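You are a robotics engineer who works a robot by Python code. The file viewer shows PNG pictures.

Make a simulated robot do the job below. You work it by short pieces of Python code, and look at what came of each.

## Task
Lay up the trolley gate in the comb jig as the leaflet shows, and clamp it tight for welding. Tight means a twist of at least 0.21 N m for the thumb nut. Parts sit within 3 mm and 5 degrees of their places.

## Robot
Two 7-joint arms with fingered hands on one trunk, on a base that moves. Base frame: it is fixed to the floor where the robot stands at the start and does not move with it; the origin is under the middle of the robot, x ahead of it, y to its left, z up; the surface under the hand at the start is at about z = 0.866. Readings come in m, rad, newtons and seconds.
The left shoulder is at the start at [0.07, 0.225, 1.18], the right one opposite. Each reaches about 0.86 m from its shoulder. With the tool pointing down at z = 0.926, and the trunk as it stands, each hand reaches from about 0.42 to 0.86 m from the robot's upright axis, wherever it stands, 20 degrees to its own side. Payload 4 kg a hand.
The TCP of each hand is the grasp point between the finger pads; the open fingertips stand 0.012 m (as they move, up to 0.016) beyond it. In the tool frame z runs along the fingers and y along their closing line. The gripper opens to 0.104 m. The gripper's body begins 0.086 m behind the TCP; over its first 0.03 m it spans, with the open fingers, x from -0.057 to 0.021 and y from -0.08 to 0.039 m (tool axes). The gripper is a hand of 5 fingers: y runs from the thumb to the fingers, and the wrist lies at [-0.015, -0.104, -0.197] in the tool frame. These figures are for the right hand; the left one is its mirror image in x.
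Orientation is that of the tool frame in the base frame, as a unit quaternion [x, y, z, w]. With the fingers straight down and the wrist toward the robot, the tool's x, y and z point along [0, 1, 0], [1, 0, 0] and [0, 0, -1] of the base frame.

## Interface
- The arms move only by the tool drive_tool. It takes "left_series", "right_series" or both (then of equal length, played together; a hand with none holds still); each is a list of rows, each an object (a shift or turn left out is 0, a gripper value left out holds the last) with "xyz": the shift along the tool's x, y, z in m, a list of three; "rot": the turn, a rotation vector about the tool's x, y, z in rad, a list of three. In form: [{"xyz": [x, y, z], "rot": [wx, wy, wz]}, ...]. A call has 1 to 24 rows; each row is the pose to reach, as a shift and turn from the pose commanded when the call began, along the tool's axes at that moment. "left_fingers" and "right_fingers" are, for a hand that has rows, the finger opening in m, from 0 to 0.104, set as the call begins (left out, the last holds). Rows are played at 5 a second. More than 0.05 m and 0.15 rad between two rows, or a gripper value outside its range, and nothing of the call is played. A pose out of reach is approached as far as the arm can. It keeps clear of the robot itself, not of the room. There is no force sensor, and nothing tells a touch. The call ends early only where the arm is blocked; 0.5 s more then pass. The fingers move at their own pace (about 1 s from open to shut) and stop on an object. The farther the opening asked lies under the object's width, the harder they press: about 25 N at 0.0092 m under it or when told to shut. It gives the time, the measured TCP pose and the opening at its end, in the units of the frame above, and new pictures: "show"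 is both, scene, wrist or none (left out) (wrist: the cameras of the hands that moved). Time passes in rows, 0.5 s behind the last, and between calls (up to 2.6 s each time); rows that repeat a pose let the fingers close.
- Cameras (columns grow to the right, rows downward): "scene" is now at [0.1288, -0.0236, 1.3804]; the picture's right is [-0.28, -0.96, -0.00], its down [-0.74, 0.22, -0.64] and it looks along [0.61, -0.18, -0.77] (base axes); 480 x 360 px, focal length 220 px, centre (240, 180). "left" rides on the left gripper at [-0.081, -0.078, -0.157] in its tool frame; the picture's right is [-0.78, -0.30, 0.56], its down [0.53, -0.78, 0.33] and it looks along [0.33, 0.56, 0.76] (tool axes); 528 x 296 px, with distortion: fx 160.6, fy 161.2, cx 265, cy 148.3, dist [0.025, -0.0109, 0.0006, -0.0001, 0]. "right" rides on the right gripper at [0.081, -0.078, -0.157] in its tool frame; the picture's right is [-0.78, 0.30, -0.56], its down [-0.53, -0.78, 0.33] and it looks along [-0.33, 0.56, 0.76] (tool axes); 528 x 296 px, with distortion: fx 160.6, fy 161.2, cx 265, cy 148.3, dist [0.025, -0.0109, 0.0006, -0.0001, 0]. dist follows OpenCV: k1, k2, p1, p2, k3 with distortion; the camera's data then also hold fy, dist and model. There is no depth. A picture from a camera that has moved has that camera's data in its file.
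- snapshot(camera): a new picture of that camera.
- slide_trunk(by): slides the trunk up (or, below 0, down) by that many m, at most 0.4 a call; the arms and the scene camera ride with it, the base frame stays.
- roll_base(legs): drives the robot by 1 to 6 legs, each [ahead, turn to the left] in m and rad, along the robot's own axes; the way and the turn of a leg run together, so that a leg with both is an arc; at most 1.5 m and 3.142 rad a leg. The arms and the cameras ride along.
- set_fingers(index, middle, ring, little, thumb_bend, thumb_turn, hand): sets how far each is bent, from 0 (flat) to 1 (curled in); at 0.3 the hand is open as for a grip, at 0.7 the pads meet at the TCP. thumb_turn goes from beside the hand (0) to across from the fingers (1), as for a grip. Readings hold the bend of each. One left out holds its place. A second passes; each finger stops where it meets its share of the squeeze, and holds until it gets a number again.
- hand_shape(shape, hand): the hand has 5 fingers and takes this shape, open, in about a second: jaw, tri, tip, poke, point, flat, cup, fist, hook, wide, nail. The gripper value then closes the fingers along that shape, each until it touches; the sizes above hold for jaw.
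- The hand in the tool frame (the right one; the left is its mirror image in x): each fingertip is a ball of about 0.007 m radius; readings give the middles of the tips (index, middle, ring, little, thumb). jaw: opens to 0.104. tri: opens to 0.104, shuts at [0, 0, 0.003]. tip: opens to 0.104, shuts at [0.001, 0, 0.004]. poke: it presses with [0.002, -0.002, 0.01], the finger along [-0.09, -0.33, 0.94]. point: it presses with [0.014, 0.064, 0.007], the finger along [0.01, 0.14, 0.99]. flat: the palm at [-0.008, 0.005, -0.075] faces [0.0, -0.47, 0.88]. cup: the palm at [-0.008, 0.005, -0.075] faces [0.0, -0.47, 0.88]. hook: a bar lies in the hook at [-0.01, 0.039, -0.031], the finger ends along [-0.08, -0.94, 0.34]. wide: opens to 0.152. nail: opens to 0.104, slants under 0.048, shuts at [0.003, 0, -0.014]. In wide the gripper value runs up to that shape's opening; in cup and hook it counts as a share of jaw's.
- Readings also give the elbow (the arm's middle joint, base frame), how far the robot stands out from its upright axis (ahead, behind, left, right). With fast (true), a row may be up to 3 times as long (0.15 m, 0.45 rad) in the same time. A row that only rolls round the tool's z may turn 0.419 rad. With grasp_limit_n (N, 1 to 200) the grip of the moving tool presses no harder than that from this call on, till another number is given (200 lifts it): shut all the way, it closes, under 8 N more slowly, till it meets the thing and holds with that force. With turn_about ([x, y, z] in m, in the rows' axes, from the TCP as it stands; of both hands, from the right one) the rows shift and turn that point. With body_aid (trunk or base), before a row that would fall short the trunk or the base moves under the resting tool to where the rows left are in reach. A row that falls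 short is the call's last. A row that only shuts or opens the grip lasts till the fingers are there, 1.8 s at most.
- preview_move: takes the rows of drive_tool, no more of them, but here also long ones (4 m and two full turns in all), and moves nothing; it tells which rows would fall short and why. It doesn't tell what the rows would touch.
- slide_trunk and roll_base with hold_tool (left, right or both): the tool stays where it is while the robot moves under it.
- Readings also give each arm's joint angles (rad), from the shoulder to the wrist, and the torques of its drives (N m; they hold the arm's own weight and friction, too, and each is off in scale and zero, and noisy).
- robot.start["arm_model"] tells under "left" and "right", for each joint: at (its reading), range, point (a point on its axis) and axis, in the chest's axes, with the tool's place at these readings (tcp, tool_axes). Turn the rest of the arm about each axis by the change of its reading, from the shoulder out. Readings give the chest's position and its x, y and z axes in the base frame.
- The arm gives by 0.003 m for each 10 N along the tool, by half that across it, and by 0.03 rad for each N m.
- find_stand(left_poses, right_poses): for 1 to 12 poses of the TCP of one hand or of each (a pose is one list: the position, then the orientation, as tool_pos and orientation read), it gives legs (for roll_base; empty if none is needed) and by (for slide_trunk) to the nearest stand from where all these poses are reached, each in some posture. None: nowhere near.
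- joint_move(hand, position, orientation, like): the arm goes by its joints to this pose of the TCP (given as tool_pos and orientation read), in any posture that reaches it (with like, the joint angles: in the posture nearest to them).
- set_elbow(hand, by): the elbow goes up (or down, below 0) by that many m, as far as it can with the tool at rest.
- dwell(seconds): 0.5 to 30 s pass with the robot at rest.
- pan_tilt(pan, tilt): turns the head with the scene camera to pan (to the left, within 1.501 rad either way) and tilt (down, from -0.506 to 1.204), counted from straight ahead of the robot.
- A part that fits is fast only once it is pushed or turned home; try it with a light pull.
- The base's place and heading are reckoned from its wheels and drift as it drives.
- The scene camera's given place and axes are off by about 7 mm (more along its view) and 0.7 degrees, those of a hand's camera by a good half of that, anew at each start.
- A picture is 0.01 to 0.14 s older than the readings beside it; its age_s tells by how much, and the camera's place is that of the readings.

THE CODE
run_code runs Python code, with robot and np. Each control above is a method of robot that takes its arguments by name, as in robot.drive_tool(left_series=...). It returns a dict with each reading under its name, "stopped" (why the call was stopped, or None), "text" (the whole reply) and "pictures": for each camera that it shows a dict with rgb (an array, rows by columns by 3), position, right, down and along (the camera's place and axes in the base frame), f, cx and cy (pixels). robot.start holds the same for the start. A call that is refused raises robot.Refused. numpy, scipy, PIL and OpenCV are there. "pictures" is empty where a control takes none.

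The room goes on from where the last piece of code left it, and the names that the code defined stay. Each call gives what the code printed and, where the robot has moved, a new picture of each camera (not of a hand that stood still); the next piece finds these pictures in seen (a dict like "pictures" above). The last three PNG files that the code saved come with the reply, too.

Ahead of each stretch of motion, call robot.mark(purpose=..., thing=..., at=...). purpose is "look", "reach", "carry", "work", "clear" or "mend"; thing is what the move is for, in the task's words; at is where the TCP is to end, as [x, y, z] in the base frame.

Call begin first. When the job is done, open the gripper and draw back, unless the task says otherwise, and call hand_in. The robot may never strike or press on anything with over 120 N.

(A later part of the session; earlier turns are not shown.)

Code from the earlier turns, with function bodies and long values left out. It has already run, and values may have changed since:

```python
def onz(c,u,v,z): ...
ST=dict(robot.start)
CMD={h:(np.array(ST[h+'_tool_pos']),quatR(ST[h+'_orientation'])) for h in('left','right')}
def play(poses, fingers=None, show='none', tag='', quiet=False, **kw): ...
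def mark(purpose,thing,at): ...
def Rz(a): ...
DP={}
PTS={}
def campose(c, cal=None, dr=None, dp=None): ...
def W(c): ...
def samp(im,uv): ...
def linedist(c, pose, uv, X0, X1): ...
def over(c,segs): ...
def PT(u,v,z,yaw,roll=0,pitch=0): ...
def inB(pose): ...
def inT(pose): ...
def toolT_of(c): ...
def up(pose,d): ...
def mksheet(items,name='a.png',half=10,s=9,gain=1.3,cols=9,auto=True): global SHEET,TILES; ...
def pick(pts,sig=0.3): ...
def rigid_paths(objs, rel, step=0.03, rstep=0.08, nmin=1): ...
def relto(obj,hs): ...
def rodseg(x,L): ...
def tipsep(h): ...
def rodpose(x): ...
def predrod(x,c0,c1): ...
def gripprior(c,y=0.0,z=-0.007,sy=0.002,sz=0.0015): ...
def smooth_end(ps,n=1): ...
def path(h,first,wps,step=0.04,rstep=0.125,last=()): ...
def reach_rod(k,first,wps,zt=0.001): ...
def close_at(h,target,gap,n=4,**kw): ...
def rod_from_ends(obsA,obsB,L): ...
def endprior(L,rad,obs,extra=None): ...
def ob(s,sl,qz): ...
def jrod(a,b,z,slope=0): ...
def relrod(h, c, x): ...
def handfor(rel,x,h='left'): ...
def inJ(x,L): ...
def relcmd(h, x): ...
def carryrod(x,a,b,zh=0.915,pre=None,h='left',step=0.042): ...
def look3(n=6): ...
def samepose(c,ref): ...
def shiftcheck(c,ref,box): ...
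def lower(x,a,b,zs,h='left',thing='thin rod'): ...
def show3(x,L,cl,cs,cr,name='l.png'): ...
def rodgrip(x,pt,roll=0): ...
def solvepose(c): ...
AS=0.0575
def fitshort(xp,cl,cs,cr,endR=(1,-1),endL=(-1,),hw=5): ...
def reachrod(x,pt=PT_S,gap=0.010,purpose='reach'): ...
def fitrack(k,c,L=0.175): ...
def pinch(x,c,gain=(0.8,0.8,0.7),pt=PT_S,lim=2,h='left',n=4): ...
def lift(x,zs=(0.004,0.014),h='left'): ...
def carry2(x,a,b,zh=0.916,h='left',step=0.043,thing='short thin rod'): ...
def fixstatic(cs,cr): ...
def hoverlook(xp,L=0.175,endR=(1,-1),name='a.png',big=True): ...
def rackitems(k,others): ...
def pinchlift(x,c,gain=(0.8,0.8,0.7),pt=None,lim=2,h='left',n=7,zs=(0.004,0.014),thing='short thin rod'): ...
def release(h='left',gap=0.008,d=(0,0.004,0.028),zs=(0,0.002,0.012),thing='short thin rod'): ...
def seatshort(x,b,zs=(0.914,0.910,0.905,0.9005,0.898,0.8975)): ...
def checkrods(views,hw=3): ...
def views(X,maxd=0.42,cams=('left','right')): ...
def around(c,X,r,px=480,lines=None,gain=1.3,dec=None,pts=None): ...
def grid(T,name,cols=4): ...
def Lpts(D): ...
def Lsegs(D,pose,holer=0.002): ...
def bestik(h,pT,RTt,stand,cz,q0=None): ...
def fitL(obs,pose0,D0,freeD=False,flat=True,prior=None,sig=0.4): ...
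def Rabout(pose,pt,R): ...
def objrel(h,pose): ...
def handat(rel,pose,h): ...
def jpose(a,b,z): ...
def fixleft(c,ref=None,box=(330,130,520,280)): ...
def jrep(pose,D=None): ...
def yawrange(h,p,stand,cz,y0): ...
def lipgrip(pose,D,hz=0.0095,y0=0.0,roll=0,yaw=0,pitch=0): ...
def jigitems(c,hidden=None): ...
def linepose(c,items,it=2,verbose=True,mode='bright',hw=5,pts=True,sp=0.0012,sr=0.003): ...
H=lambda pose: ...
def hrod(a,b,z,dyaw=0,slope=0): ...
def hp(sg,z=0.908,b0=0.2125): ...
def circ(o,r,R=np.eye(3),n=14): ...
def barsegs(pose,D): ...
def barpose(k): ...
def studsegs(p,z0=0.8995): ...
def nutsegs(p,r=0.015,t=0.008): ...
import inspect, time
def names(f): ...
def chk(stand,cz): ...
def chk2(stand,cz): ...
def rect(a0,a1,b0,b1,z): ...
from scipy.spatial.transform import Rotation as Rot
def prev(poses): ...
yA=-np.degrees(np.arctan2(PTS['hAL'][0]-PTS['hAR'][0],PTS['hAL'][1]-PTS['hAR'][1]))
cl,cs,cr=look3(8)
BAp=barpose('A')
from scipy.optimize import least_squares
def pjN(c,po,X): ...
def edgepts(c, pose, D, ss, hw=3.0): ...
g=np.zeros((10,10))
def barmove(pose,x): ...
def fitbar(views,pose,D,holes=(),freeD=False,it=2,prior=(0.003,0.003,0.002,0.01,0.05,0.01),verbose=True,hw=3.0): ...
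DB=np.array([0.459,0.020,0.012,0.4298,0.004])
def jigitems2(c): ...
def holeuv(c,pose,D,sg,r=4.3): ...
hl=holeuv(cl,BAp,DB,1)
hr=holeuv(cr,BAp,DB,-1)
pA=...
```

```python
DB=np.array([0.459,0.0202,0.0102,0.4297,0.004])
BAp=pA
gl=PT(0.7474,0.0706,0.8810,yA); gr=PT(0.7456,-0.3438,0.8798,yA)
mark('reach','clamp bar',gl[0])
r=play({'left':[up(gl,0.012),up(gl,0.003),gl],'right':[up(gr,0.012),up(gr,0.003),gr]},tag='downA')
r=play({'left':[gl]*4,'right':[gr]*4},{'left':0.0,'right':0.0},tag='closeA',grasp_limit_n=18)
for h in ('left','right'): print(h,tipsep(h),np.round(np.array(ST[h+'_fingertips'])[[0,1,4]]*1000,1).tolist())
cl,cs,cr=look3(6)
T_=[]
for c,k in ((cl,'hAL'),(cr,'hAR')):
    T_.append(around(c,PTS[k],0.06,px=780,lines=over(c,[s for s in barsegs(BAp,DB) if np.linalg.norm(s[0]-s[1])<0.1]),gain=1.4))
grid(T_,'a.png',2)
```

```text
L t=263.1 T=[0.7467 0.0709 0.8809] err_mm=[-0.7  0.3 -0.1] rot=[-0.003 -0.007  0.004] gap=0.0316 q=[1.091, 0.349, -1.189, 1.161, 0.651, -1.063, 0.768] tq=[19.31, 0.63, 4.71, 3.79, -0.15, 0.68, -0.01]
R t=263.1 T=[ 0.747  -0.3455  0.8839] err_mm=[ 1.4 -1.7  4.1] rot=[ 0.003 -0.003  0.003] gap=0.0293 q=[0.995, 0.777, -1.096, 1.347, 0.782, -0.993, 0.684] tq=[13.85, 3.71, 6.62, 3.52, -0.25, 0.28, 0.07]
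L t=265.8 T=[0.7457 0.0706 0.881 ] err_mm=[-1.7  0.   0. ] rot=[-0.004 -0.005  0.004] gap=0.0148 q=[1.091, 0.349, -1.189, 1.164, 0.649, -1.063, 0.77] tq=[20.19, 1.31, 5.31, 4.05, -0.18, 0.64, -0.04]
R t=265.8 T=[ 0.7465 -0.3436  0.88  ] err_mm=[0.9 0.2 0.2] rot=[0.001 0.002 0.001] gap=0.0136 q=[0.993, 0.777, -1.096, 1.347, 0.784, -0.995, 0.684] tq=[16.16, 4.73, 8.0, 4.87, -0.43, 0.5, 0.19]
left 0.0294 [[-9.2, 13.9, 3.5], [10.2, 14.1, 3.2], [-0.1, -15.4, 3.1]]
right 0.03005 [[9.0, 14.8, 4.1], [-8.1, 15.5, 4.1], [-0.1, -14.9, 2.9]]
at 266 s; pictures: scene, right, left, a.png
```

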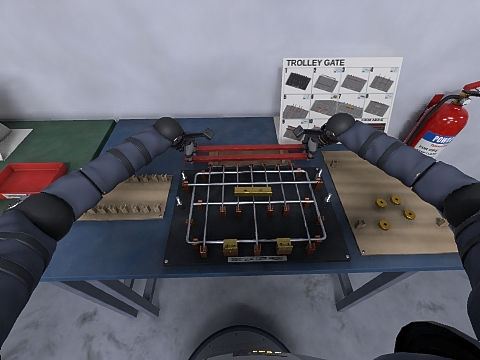

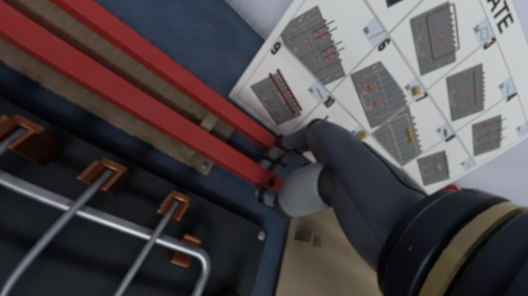

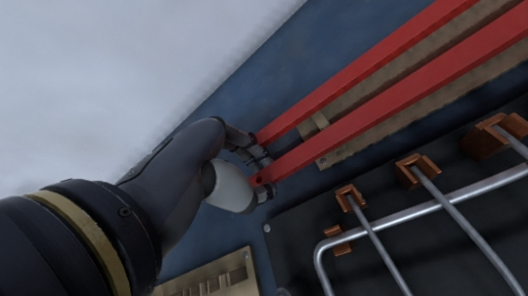

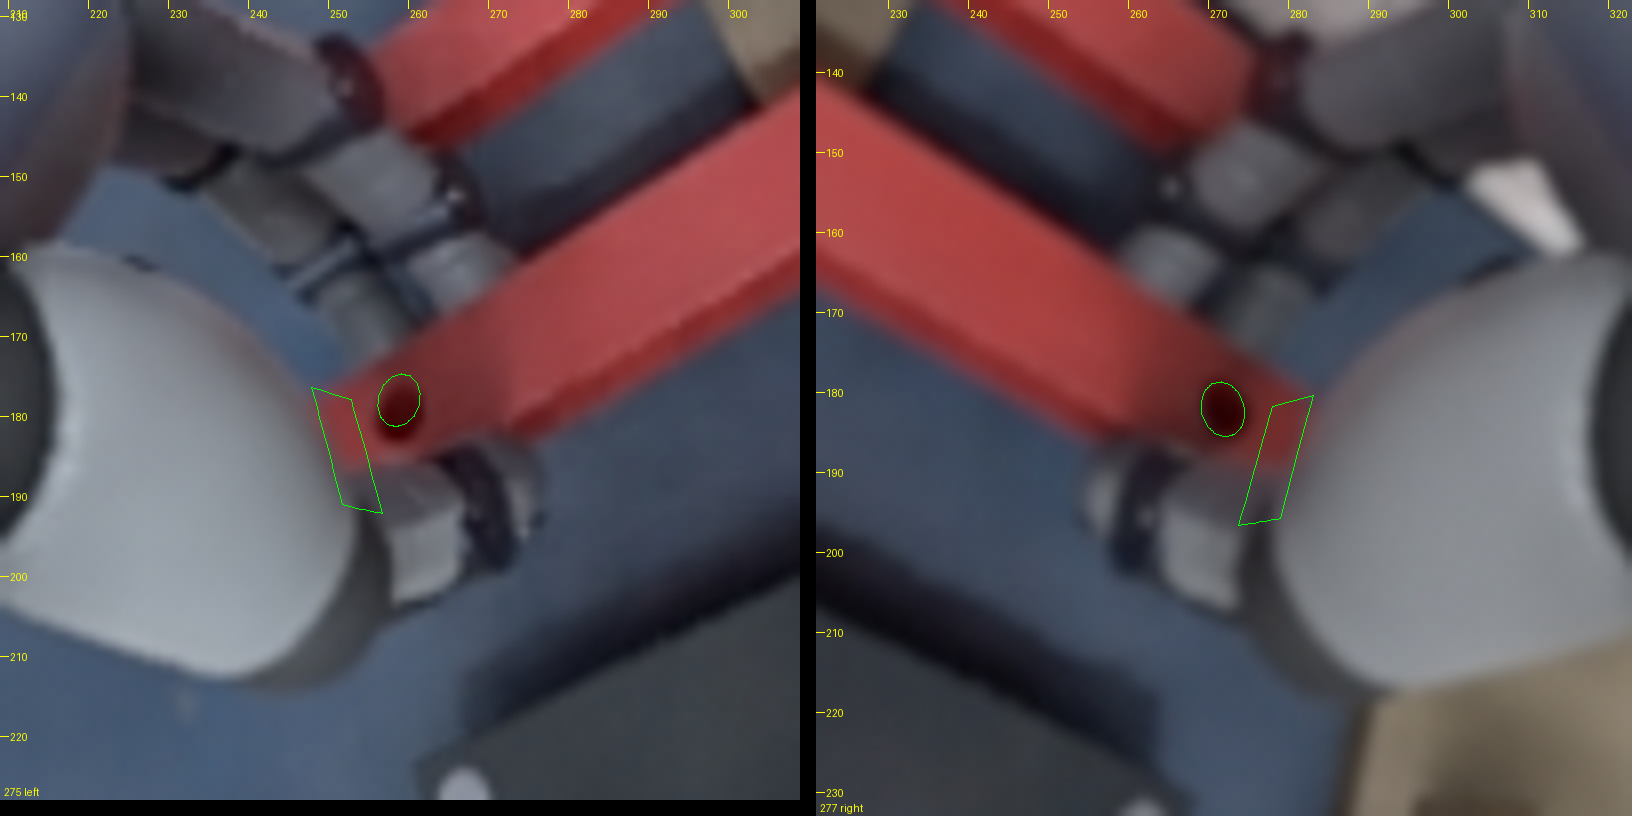

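```python
mksheet([(cl,'sBL rkBR brFL stBL'),(cr,'sBR brFR stBR')],name='a.png')
clA,crA=cl,cr
hlA=holeuv(cl,BAp,DB,1,r=4.8); hrA=holeuv(cr,BAp,DB,-1,r=4.8); print(hlA,hrA)
mark('carry','clamp bar',PT(0.5439,0.072,0.9095,0)[0])
r=play({'left':[up(gl,0.006),up(gl,0.016)],'right':[up(gr,0.006),up(gr,0.016)]},tag='liftA')
for h in ('left','right'): print(h,tipsep(h),np.round(np.array(ST[h+'_fingertips'])[[0,1,4]]*1000,1).tolist())
cl,cs,cr=look3(6)
pl=(BAp[0]+[0,0,0.016],BAp[1])
print(holeuv(cl,pl,DB,1,r=4.8),holeuv(cr,pl,DB,-1,r=4.8))
T_=[]
for c,k in ((cl,'hAL'),(cr,'hAR')):
    T_.append(around(c,PTS[k]+[0,0,0.016],0.06,px=780,lines=over(c,[s for s in barsegs(pl,DB) if np.linalg.norm(s[0]-s[1])<0.1]),gain=1.4))
grid(T_,'b.png',2)
```

```text
(array([259.0885, 179.9397]), np.float64(32.30732068886633)) (array([272.0434, 182.4637]), np.float64(32.58827937610101))
L t=266.8 T=[0.7459 0.0705 0.8973] err_mm=[-1.5 -0.1  0.3] rot=[-0.004  0.001 -0.   ] gap=0.0148 q=[1.114, 0.356, -1.176, 1.185, 0.67, -1.103, 0.754] tq=[21.13, -0.15, 5.36, 4.38, 0.02, 0.81, -0.02]
R t=266.8 T=[ 0.7455 -0.344   0.8962] err_mm=[-0.1 -0.2  0.4] rot=[-0.     0.003 -0.   ] gap=0.0136 q=[1.012, 0.787, -1.086, 1.37, 0.798, -1.028, 0.679] tq=[17.47, 3.8, 8.08, 4.92, -0.2, 0.76, 0.09]
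left 0.0294 [[-9.2, 13.9, 3.5], [10.2, 14.1, 3.2], [-0.1, -15.4, 3.1]]
right 0.03005 [[9.0, 14.8, 4.1], [-8.1, 15.5, 4.1], [-0.1, -14.9, 2.9]]
(array([258.8903, 179.9462]), np.float64(31.29026924425968)) (array([272.1915, 182.4196]), np.float64(32.56222267114949))
at 267 s; pictures: scene, right, left, a.png, b.png
```

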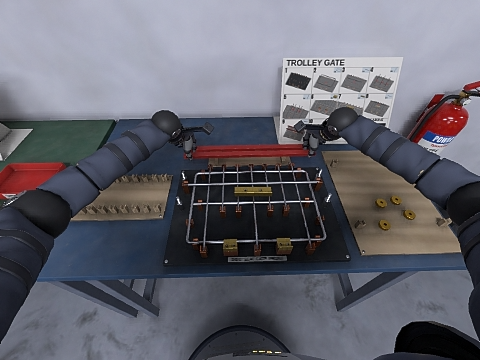

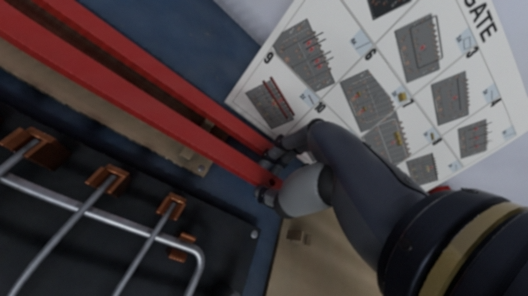

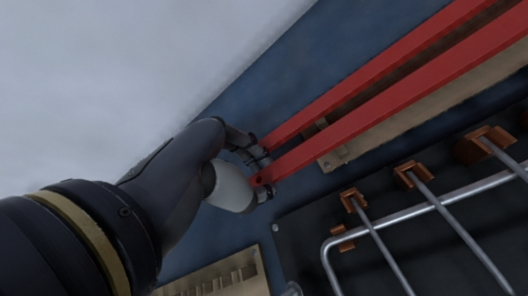

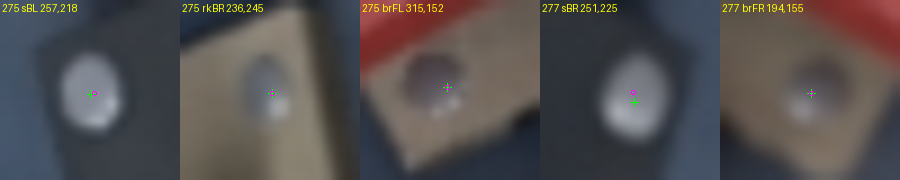

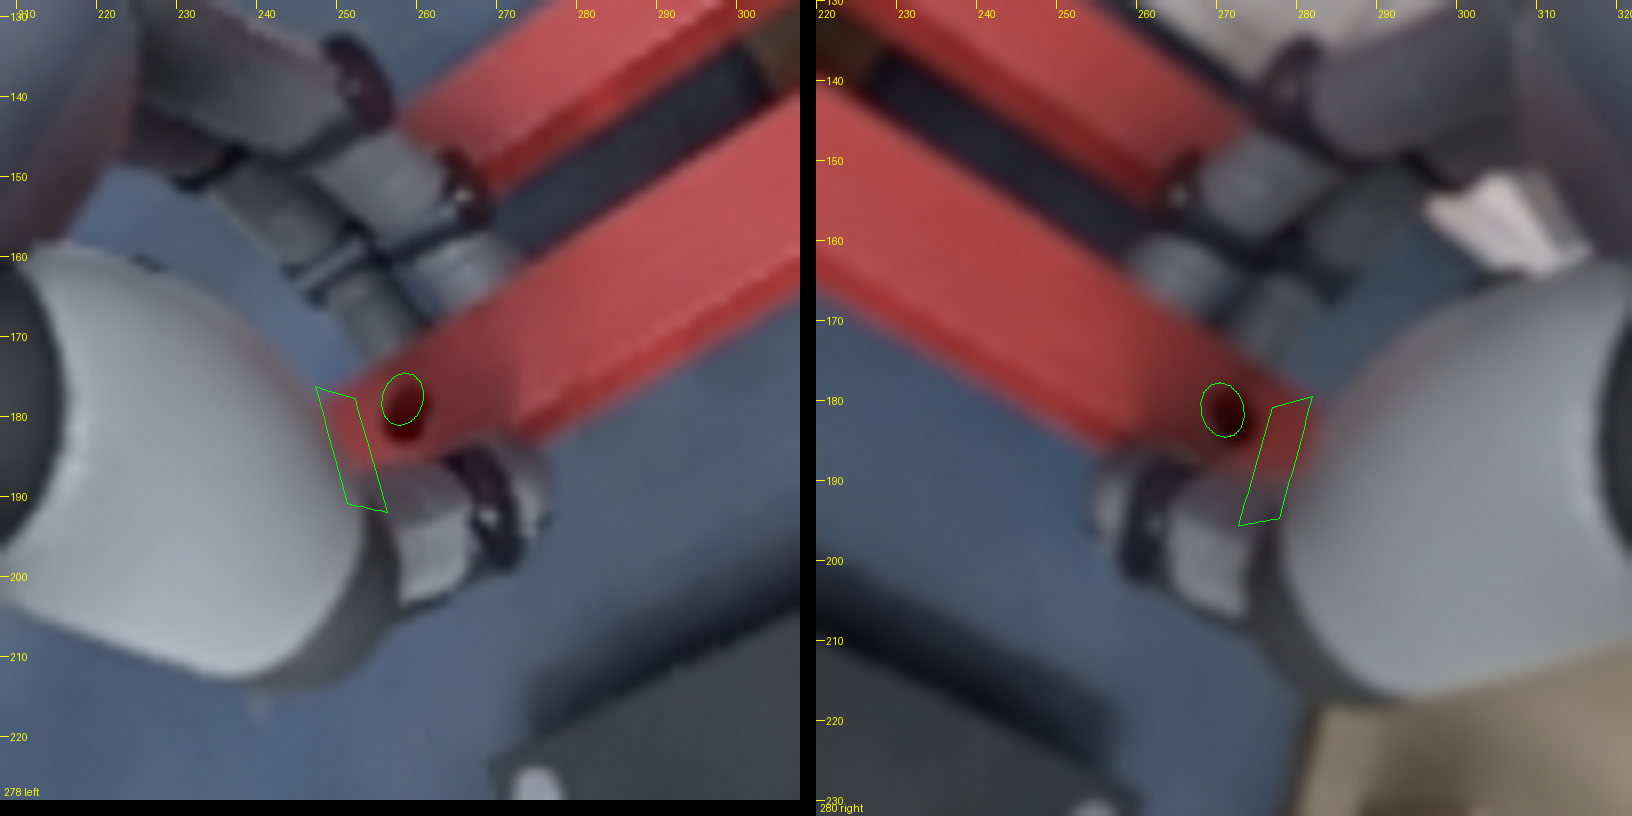

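```python
pick([(91,91),(267,87),(437,84),(636,97),(818,91)])
linepose(clA,jigitems(clA)); linepose(crA,jigitems(crA))
def incam(c,X):
    p,R=campose(c); return R.T@(X-p)
def fromcam(c,x):
    p,R=campose(c); return p+R@x
HL=onz(W(clA),*hlA[0],0.8819); HR=onz(W(crA),*hrA[0],0.8819); print(HL,HR,np.linalg.norm(HL-HR))
HIN={'left':incam(clA,HL),'right':incam(crA,HR)}
print(HIN)
# hole relative to commanded TCP
offL=HL-inT(gl)[0]; offR=HR-inT(gr)[0]; print(offL,offR)
mid=0.5*(PTS['stFL']+PTS['stFR']); dF=(PTS['stFL']-PTS['stFR']); dF/=np.linalg.norm(dF)
RF=Rz(-np.degrees(np.arctan2(dF[0],dF[1])))
dA=HL-HR; pose0=(0.5*(HL+HR)+[0,0,0.016],Rz(-np.degrees(np.arctan2(dA[0],dA[1]))))
rel=relto(pose0,('left','right'))
zt=0.9405
objs=[pose0,(pose0[0]+[-0.004,0,0.03],pose0[1]),(np.r_[pose0[0][:2]+[-0.04,0],0.954],pose0[1]),(np.r_[mid[:2]+[0.03,0],0.954],RF),(np.r_[mid[:2]+[0.004,0],0.948],RF),(np.r_[mid[:2],zt],RF)]
ps=rigid_paths(objs,rel,step=0.026)
print(len(ps['left']))
for a,b in zip(ps['left'],ps['right']): print(np.round(inT(a)[0],4),np.round(inT(b)[0],4))
prev(ps)
```

```text
275 dp [-0.5  0.3 -0.7 -0.7  0.6 -1.2] lines [(3, 0.07), (4, 0.12)] pts [[-0.1, -0.2], [0.1, 0.3], [0.7, -0.3]]
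277 dp [-0.   0.5 -0.2 -0.1  0.8  1.8] lines [(3, 0.04)] pts [[0.1, -0.3], [-0.1, 0.4]]
[0.7444 0.0788 0.8819] [ 0.7464 -0.3504  0.8819] 0.4292026864980103
{'left': array([-0.0071,  0.0379,  0.1932]), 'right': array([0.0083, 0.04  , 0.1888])}
[-0.003   0.0082  0.0009] [ 0.0008 -0.0066  0.0021]
11
[0.7456 0.0706 0.9103] [ 0.7438 -0.3438  0.9091]
[0.7372 0.0706 0.9315] [ 0.7354 -0.3438  0.9303]
[0.7174 0.0706 0.9458] [ 0.7156 -0.3438  0.9446]
[0.6957 0.0707 0.9531] [ 0.6935 -0.3437  0.9519]
[0.672  0.0709 0.9531] [ 0.6691 -0.3435  0.9519]
[0.6482 0.0711 0.9531] [ 0.6446 -0.3433  0.9519]
[0.6245 0.0713 0.9531] [ 0.6202 -0.343   0.9519]
[0.6008 0.0716 0.9531] [ 0.5957 -0.3428  0.9519]
[0.5771 0.0718 0.9531] [ 0.5713 -0.3426  0.9519]
[0.5533 0.0718 0.9477] [ 0.5474 -0.3426  0.9465]
[0.5468 0.0718 0.9396] [ 0.541  -0.3426  0.9384]
every row is in reach
left fingertips at the last pose, as now bent (base frame): [[0.563, -0.059, 0.936], [0.567, -0.041, 0.937], [0.553, -0.021, 1.006], [0.555, -0.009, 1.011], [0.536, -0.043, 0.937]]
right fingertips at the last pose, as now bent (base frame): [[0.474, -0.444, 0.935], [0.471, -0.462, 0.935], [0.448, -0.473, 1.004], [0.444, -0.485, 1.009], [0.444, -0.446, 0.936]]
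at 267 s; pictures: scene
```

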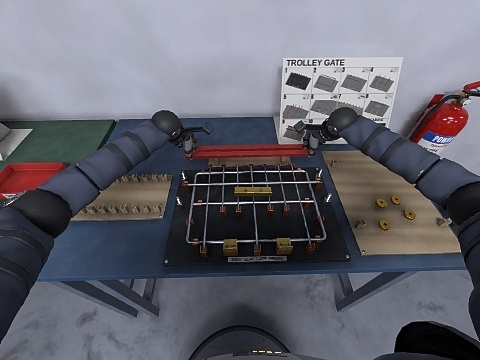

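```python
for h in ps: ps[h]=list(ps[h])+[ps[h][-1]]
r=play(ps,tag='hoverF')
cl,cs,cr=look3(10)
pH=objs[-1]
hl=holeuv(cl,(0.5*(fromcam(cl,HIN['left'])+fromcam(cr,HIN['right'])),RF),DB,1,r=4.8); hr=holeuv(cr,pH,DB,-1,r=4.8); print(hl,hr)
mksheet([(cl,'sFL sBL stBL stFL rkFR rkBR pinL pinR t1 t2'),(cr,'sFR sBR stBR stFR trFL pinL pinR t3 t4 n4 n1')],name='a.png')
```

```text
L t=269.4 T=[0.5445 0.0723 0.9387] err_mm=[-2.3  0.5 -0.9] rot=[-0.005 -0.003  0.002] gap=0.0147 q=[0.967, 0.728, -1.178, 2.121, 0.579, -1.496, 1.143] tq=[14.69, 3.66, 6.02, 2.47, -0.48, 0.09, -0.17]
R t=269.4 T=[ 0.54   -0.3439  0.9399] err_mm=[-1.  -1.4  1.5] rot=[0.004 0.005 0.002] gap=0.0135 q=[0.808, 1.276, -1.052, 2.255, 0.702, -1.215, 1.134] tq=[9.59, 7.86, 7.81, 2.57, -0.82, -0.29, 0.04]
(array([258.9056, 179.8703]), np.float64(28.249064029938463)) (array([272.0376, 182.1123]), np.float64(26.39418549756529))
at 269 s; pictures: scene, right, left, a.png
```

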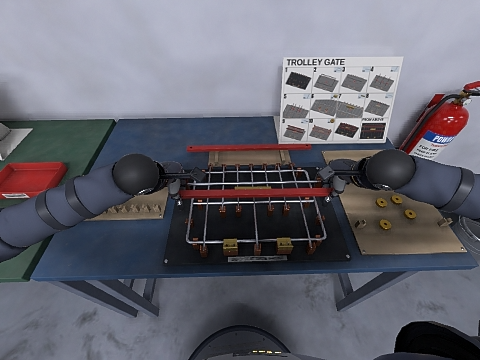

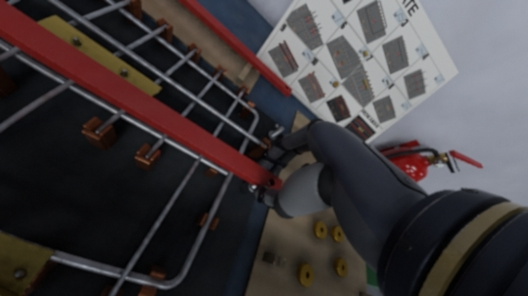

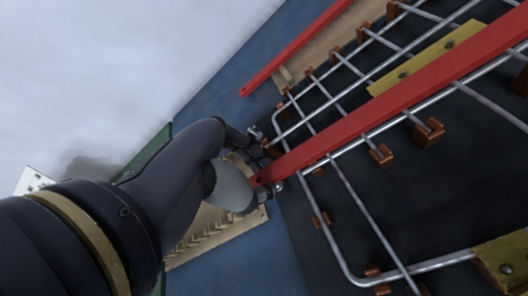

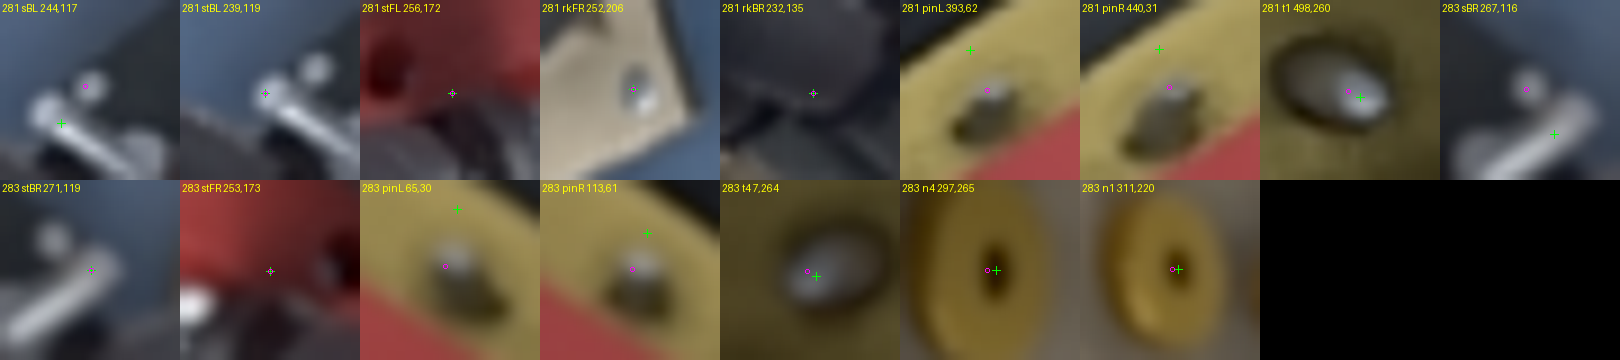

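```python
pick([(91,86),(272,92),(638,90),(992,91),(1177,88),(1361,98),(1529,88),(96,268),(452,255),(642,258),(812,277),(996,270),(1178,269)])
def items3(c):
    it=[]
    for b in (-0.135,0,0.135): it.append((jrod(0,b,0.8962),0.29,0.002,[(-0.11,-0.035),(0.075,0.11)],[]))
    for b in (-0.09,-0.045,0.045,0.09): it.append((jrod(AS,b,0.8962),0.175,0.002,[(0.015,0.05)],[]))
    it.append(jigitems(c)[-1])
    return it
linepose(cl,items3(cl)); linepose(cr,items3(cr))
def rayhole(c,uv,h):
    # hole on the ray through uv, at the depth along the tool's z known from the grasp
    X0=fromcam(c,HIN[h]); return onz(W(c),*uv,X0[2])
XL=rayhole(cl,hl[0],'left'); XR=rayhole(cr,hr[0],'right')
print(XL,XR,np.linalg.norm(XL-XR)); print('errL',np.round((XL-PTS['stFL'])*1000,1),'errR',np.round((XR-PTS['stFR'])*1000,1))
T_=[]
for c,k,X in ((cl,'stFL',XL),(cr,'stFR',XR)):
    T_.append(around(c,PTS[k]+[0,0,-0.01],0.04,px=780,lines=over(c,studsegs(PTS[k])+circ(X,0.004)),gain=1.6))
for c,k,X in ((cl,'stBL',XL),(cr,'stBR',XR)):
    T_.append(around(c,PTS[k]+[0,0,-0.01],0.04,px=780,lines=over(c,studsegs(PTS[k])),gain=1.6))
grid(T_,'a.png',2)
```

```text
281 dp [ 0.5  0.5  0.6 -0.2 -1.4 -0.1] lines [(7, -0.3), (13, 0.25), (3, 0.06), (4, -0.49), (4, -0.41), (23, -1.05)] pts [[-0.1, 0.4], [-0.1, 0.6], [0.0, 0.3], [0.4, 0.5], [0.1, 0.5], [-0.2, 0.0]]
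283 dp [-0.3  0.7 -0.9  0.3 -1.1 -0.4] lines [(13, -0.06), (7, 0.15), (4, 0.54), (4, 0.56), (3, -0.06), (21, -1.2)] pts [[0.1, 0.2], [0.1, 0.2], [-0.1, 1.2], [-0.4, 1.3], [0.2, 0.1], [-0.2, 0.3], [-0.0, 0.1]]
[0.5442 0.0801 0.9412] [ 0.5401 -0.3499  0.9412] 0.43002396243810065
errL [ 0.3 -0.3 17.9] errR [-1.7 -0.4 17.9]
at 269 s; pictures: a.png
```

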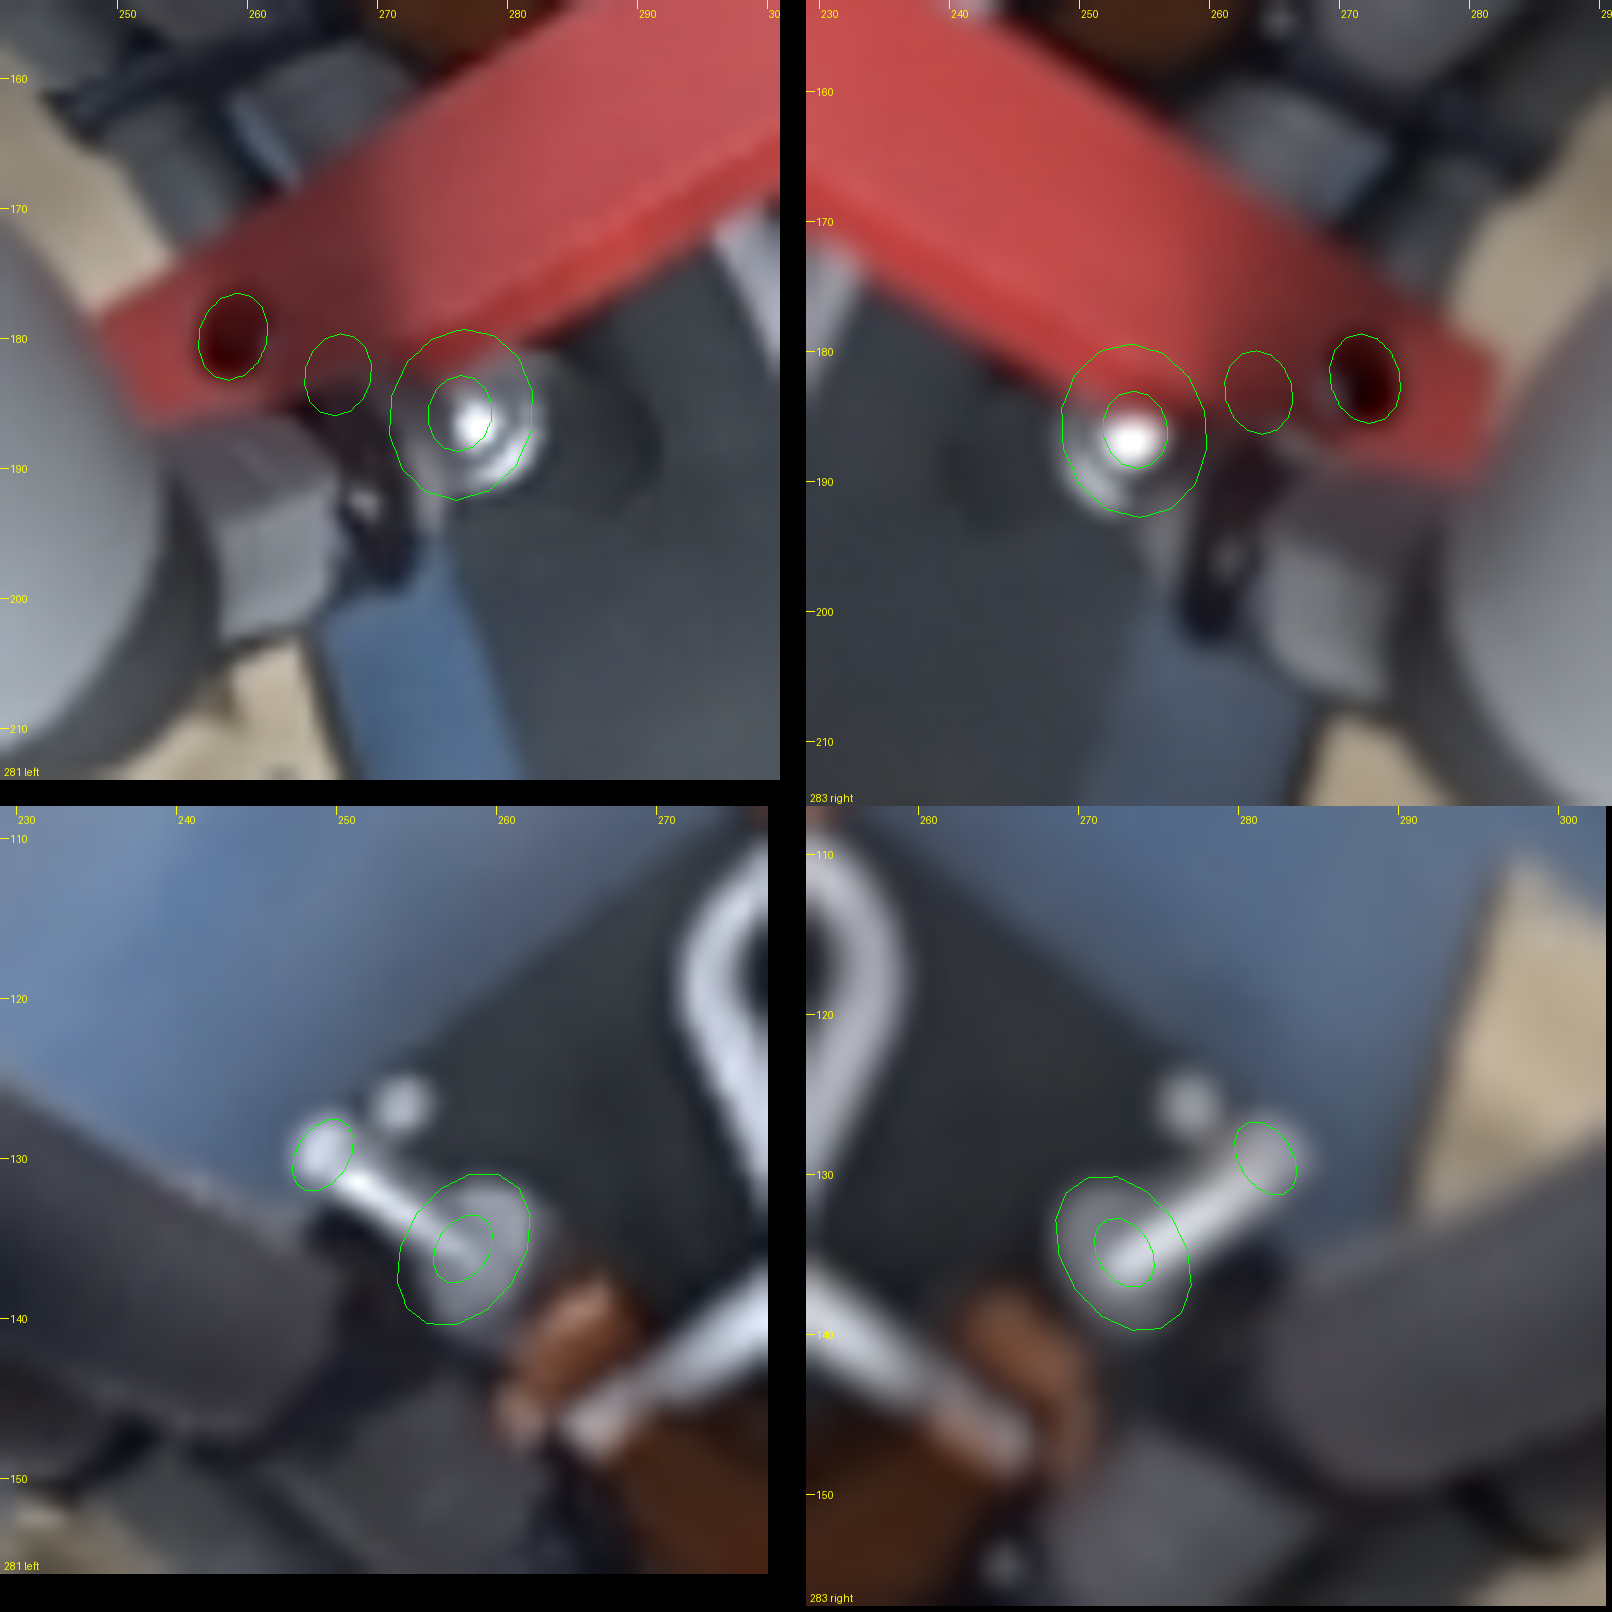

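```python
def items3(c):
    it=[]
    for b in (-0.135,0,0.135): it.append((jrod(0,b,0.8962),0.29,0.002,[(-0.11,-0.035),(0.075,0.11)],[]))
    for b in (-0.09,-0.045,0.045,0.09): it.append((jrod(AS,b,0.8962),0.175,0.002,[(0.015,0.05)],[]))
    return it
linepose(cl,items3(cl)); linepose(cr,items3(cr))
XL=rayhole(cl,hl[0],'left'); XR=rayhole(cr,hr[0],'right')
print(XL,XR,np.linalg.norm(XL-XR)); eL=XL-PTS['stFL']; eR=XR-PTS['stFR']; print(np.round(eL*1000,1),np.round(eR*1000,1))
d=XL-XR
fitbar([(cl,np.arange(-0.05,0.18,0.01)),(cr,np.arange(-0.18,0.05,0.01))],(0.5*(XL+XR),Rz(-np.degrees(np.arctan2(d[0],d[1])))),DB,holes=[(cl,1,hl[0]),(cr,-1,hr[0])],prior=(0.003,0.003,0.0003,0.001,0.1,0.01))
clH,crH=cl,cr
def shifted(h,dT):
    p,R=inT(CMD[h]); return inB((p+np.array(dT),R))
dv=-0.5*(eL[1]+eR[1])
tl=shifted('left',[-eL[0],dv,0.0125-eL[2]]); tr=shifted('right',[-eR[0],dv,0.0125-eR[2]])
r=play({'left':[tl,tl],'right':[tr,tr]},tag='hoverF2')
cl,cs,cr=look3(10)
mksheet([(cl,'sBL stBL rkFR pinL pinR t1'),(cr,'sBR stBR pinL pinR t4 n4 n1')],name='a.png')
```

```text
281 dp [-0.   0.3  0.2  0.3 -2.8 -0.2] lines [(7, -0.41), (13, 0.31), (3, -0.08), (4, -0.52), (4, -0.4)] pts [[-0.2, 0.4], [-0.2, 0.5], [-0.1, 0.2], [0.2, 0.2], [-0.1, 0.2], [-0.1, -0.2]]
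283 dp [-0.8  1.  -1.3 -0.9 -2.3  0.1] lines [(13, -0.13), (7, 0.34), (4, 0.49), (4, 0.6), (3, 0.19)] pts [[0.2, 0.2], [0.2, 0.2], [0.2, 0.8], [-0.1, 0.9], [0.1, -0.2], [-0.1, 0.2], [0.0, 0.0]]
[0.5439 0.08   0.941 ] [ 0.5398 -0.3498  0.941 ] 0.4298175795769808
[ 0.1 -0.3 17.6] [-1.9 -0.3 17.6]
[('l', 0, 22, 0.1, 0.29), ('l', 1, 20, -0.02, 0.07), ('l', 2, 20, -0.18, 0.26), ('r', 0, 22, 0.29, 0.31), ('r', 1, 21, -0.02, 0.17), ('r', 2, 21, -0.11, 0.11), ('l', 'h', 1, [-0.05, 0.14]), ('r', 'h', -1, [0.02, 0.25])]
D [0.459  0.0202 0.0102 0.4297 0.004 ] rot [-0.02  1.95 -0.58]
 hole 1 [0.5437 0.08   0.9412]
 hole -1 [ 0.5394 -0.3497  0.9414]
L t=270.2 T=[0.5442 0.0729 0.9355] err_mm=[-2.5  0.9  1. ] rot=[-0.003 -0.003  0.002] gap=0.0147 q=[0.956, 0.728, -1.183, 2.115, 0.567, -1.485, 1.145] tq=[14.44, 3.51, 5.72, 2.97, -0.57, -0.04, -0.11]
R t=270.2 T=[ 0.543  -0.3428  0.9336] err_mm=[ 0.  -0.5  0.3] rot=[0.003 0.003 0.002] gap=0.0135 q=[0.805, 1.262, -1.056, 2.236, 0.691, -1.21, 1.129] tq=[8.81, 8.76, 7.94, 3.07, -0.95, -0.02, 0.07]
at 270 s; pictures: scene, right, left, a.png
```

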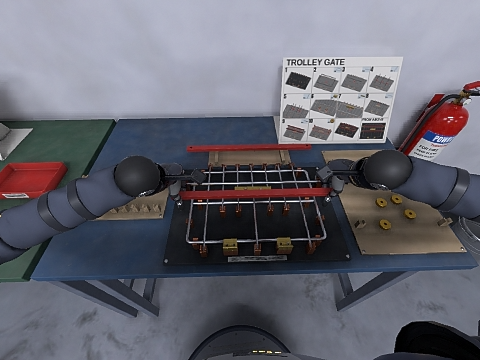

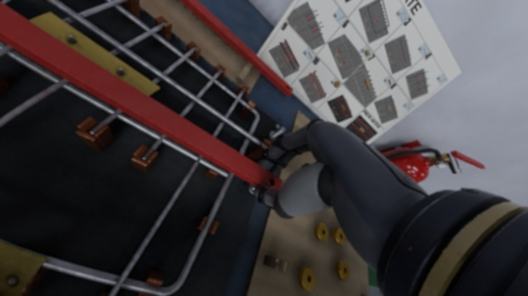

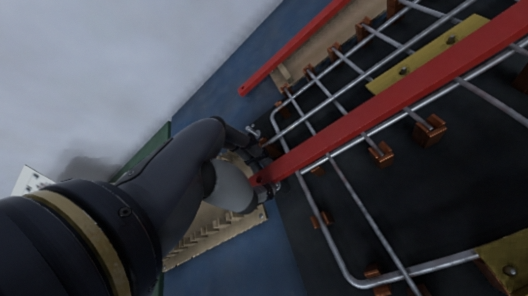

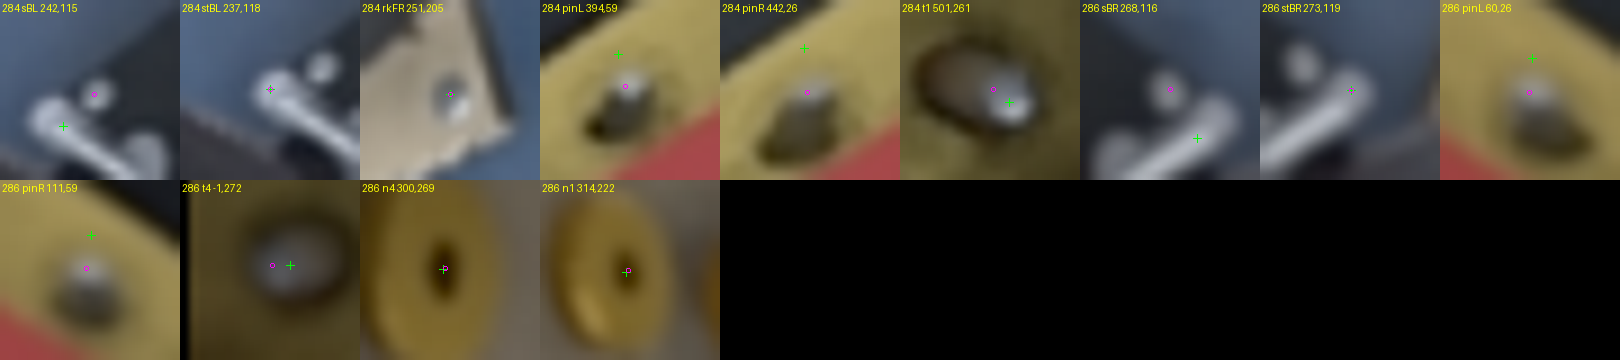

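```python
pick([(96,94),(276,89),(452,96),(629,85),(812,90),(1010,102),(1168,90),(1352,91),(1531,88),(88,266),(283,270),(445,269),(626,272)])
linepose(cl,items3(cl)); linepose(cr,items3(cr))
def holes_now(cl,cr,stL,stR):
    a,b=fromcam(cl,HIN['left']),fromcam(cr,HIN['right']); d=a-b
    P=(0.5*(a+b),Rz(-np.degrees(np.arctan2(d[0],d[1]))))
    hl=holeuv(cl,P,DB,1,r=4.8); hr=holeuv(cr,P,DB,-1,r=4.8); print(hl,hr)
    XL=rayhole(cl,hl[0],'left'); XR=rayhole(cr,hr[0],'right')
    eL=XL-PTS[stL]; eR=XR-PTS[stR]; print(np.linalg.norm(XL-XR),np.round(eL*1000,1),np.round(eR*1000,1))
    d=XL-XR
    fitbar([(cl,np.arange(-0.05,0.18,0.01)),(cr,np.arange(-0.18,0.05,0.01))],(0.5*(XL+XR),Rz(-np.degrees(np.arctan2(d[0],d[1])))),DB,holes=[(cl,1,hl[0]),(cr,-1,hr[0])],prior=(0.003,0.003,0.0003,0.001,0.1,0.01))
    T_=[]
    for c,k,X in ((cl,stL,XL),(cr,stR,XR)):
        T_.append(around(c,PTS[k]+[0,0,-0.005],0.03,px=700,lines=over(c,studsegs(PTS[k])+circ(X,0.004)),gain=1.8))
    grid(T_,'a.png',2)
    return eL,eR
eL,eR=holes_now(cl,cr,'stFL','stFR')
```

```text
284 dp [ 0.1  0.1 -0.5  0.4 -3.2 -1.2] lines [(7, -0.39), (13, 0.28), (3, -0.08), (4, -0.5), (4, -0.39)] pts [[-0.1, 0.4], [-0.5, 0.4], [-0.1, 0.4], [0.1, 0.3], [0.0, 0.3], [-0.2, -0.4]]
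286 dp [-0.1  0.8  0.2 -1.8 -0.5 -0.3] lines [(13, -0.25), (6, 0.26), (4, 0.45), (4, 0.58), (3, 0.15)] pts [[0.2, 0.2], [0.0, 0.2], [0.2, 0.8], [0.2, 0.6], [-0.4, -0.1], [-0.0, -0.1], [0.1, -0.1]]
(array([258.9615, 179.8553]), np.float64(27.971529591864776)) (array([272.0375, 182.1867]), np.float64(25.888279150352645))
0.4297516846424448 [-0.1 -0.3 12.6] [ 1.6 -0.2 13.1]
[('l', 0, 21, 0.07, 0.27), ('l', 1, 20, -0.05, 0.06), ('l', 2, 20, -0.15, 0.11), ('r', 0, 23, 0.31, 0.29), ('r', 1, 20, 0.01, 0.15), ('r', 2, 21, -0.13, 0.16), ('l', 'h', 1, [-0.04, 0.18]), ('r', 'h', -1, [0.05, 0.15])]
D [0.459  0.0202 0.0102 0.4297 0.004 ] rot [-0.01  1.76 -0.01]
 hole 1 [0.5433 0.0799 0.9364]
 hole -1 [ 0.5432 -0.3498  0.9365]
at 270 s; pictures: a.png
```

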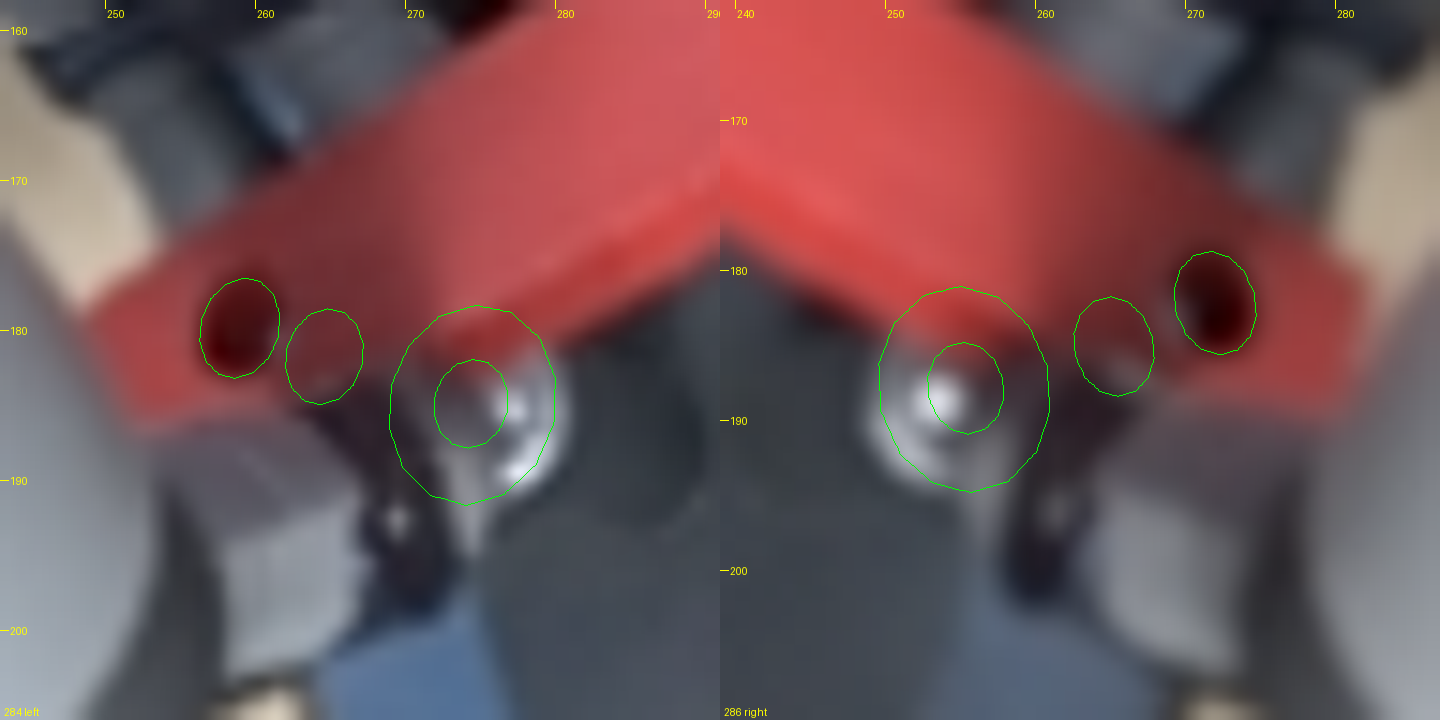

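```python
cl_=[0.0005,0.0003]; cr_=[-0.0012,0.0003]
zs=[-0.001,-0.002,-0.005,-0.009]
ps={'left':[shifted('left',cl_+[z]) for z in zs],'right':[shifted('right',cr_+[z-0.0004]) for z in zs]}
r=play(ps,tag='enterF')
cl,cs,cr=look3(8)
linepose(cl,items3(cl),pts=False); linepose(cr,items3(cr),pts=False)
eL,eR=holes_now(cl,cr,'stFL','stFR')
```

```text
L t=271.4 T=[0.545  0.0723 0.925 ] err_mm=[-2.3 -0.1 -0.5] rot=[-0.003 -0.003  0.002] gap=0.0147 q=[0.939, 0.728, -1.192, 2.105, 0.546, -1.466, 1.145] tq=[13.99, 2.79, 5.53, 3.62, -0.49, 0.34, -0.03]
R t=271.4 T=[ 0.5412 -0.3428  0.9254] err_mm=[-0.5 -0.8  1.5] rot=[ 0.001  0.004 -0.001] gap=0.0135 q=[0.784, 1.258, -1.065, 2.234, 0.663, -1.197, 1.145] tq=[8.98, 7.22, 7.21, 3.54, -0.68, 0.26, 0.11]
287 dp [-0.  -0.1  0.5  0.1 -0.6 -2.3] lines [(6, 0.11), (13, 0.21), (4, -0.21), (4, -0.18)] pts []
289 dp [ 0.   0.6 -0.2 -0.1 -0.8  5.6] lines [(13, -0.1), (6, -0.12), (4, 0.17), (4, 0.2)] pts []
(array([257.5166, 180.149 ]), np.float64(12.120841031314614)) (array([272.7738, 181.9859]), np.float64(22.300911943383905))
0.43229119249109527 [0.9 2.1 3.6] [ 0.9 -0.3  4.5]
[('l', 0, 21, -0.09, 0.44), ('l', 1, 20, 0.04, 0.15), ('l', 2, 20, -0.02, 0.35), ('r', 0, 22, -0.03, 0.45), ('r', 1, 21, -0.06, 0.11), ('r', 2, 21, 0.18, 0.36), ('l', 'h', 1, [1.15, 0.35]), ('r', 'h', -1, [-0.92, 0.38])]
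D [0.459  0.0202 0.0102 0.4297 0.004 ] rot [ 0.01  0.35 -0.2 ]
 hole 1 [0.5433 0.0807 0.9276]
 hole -1 [ 0.5418 -0.349   0.9275]
at 271 s; pictures: scene, right, left, a.png
```

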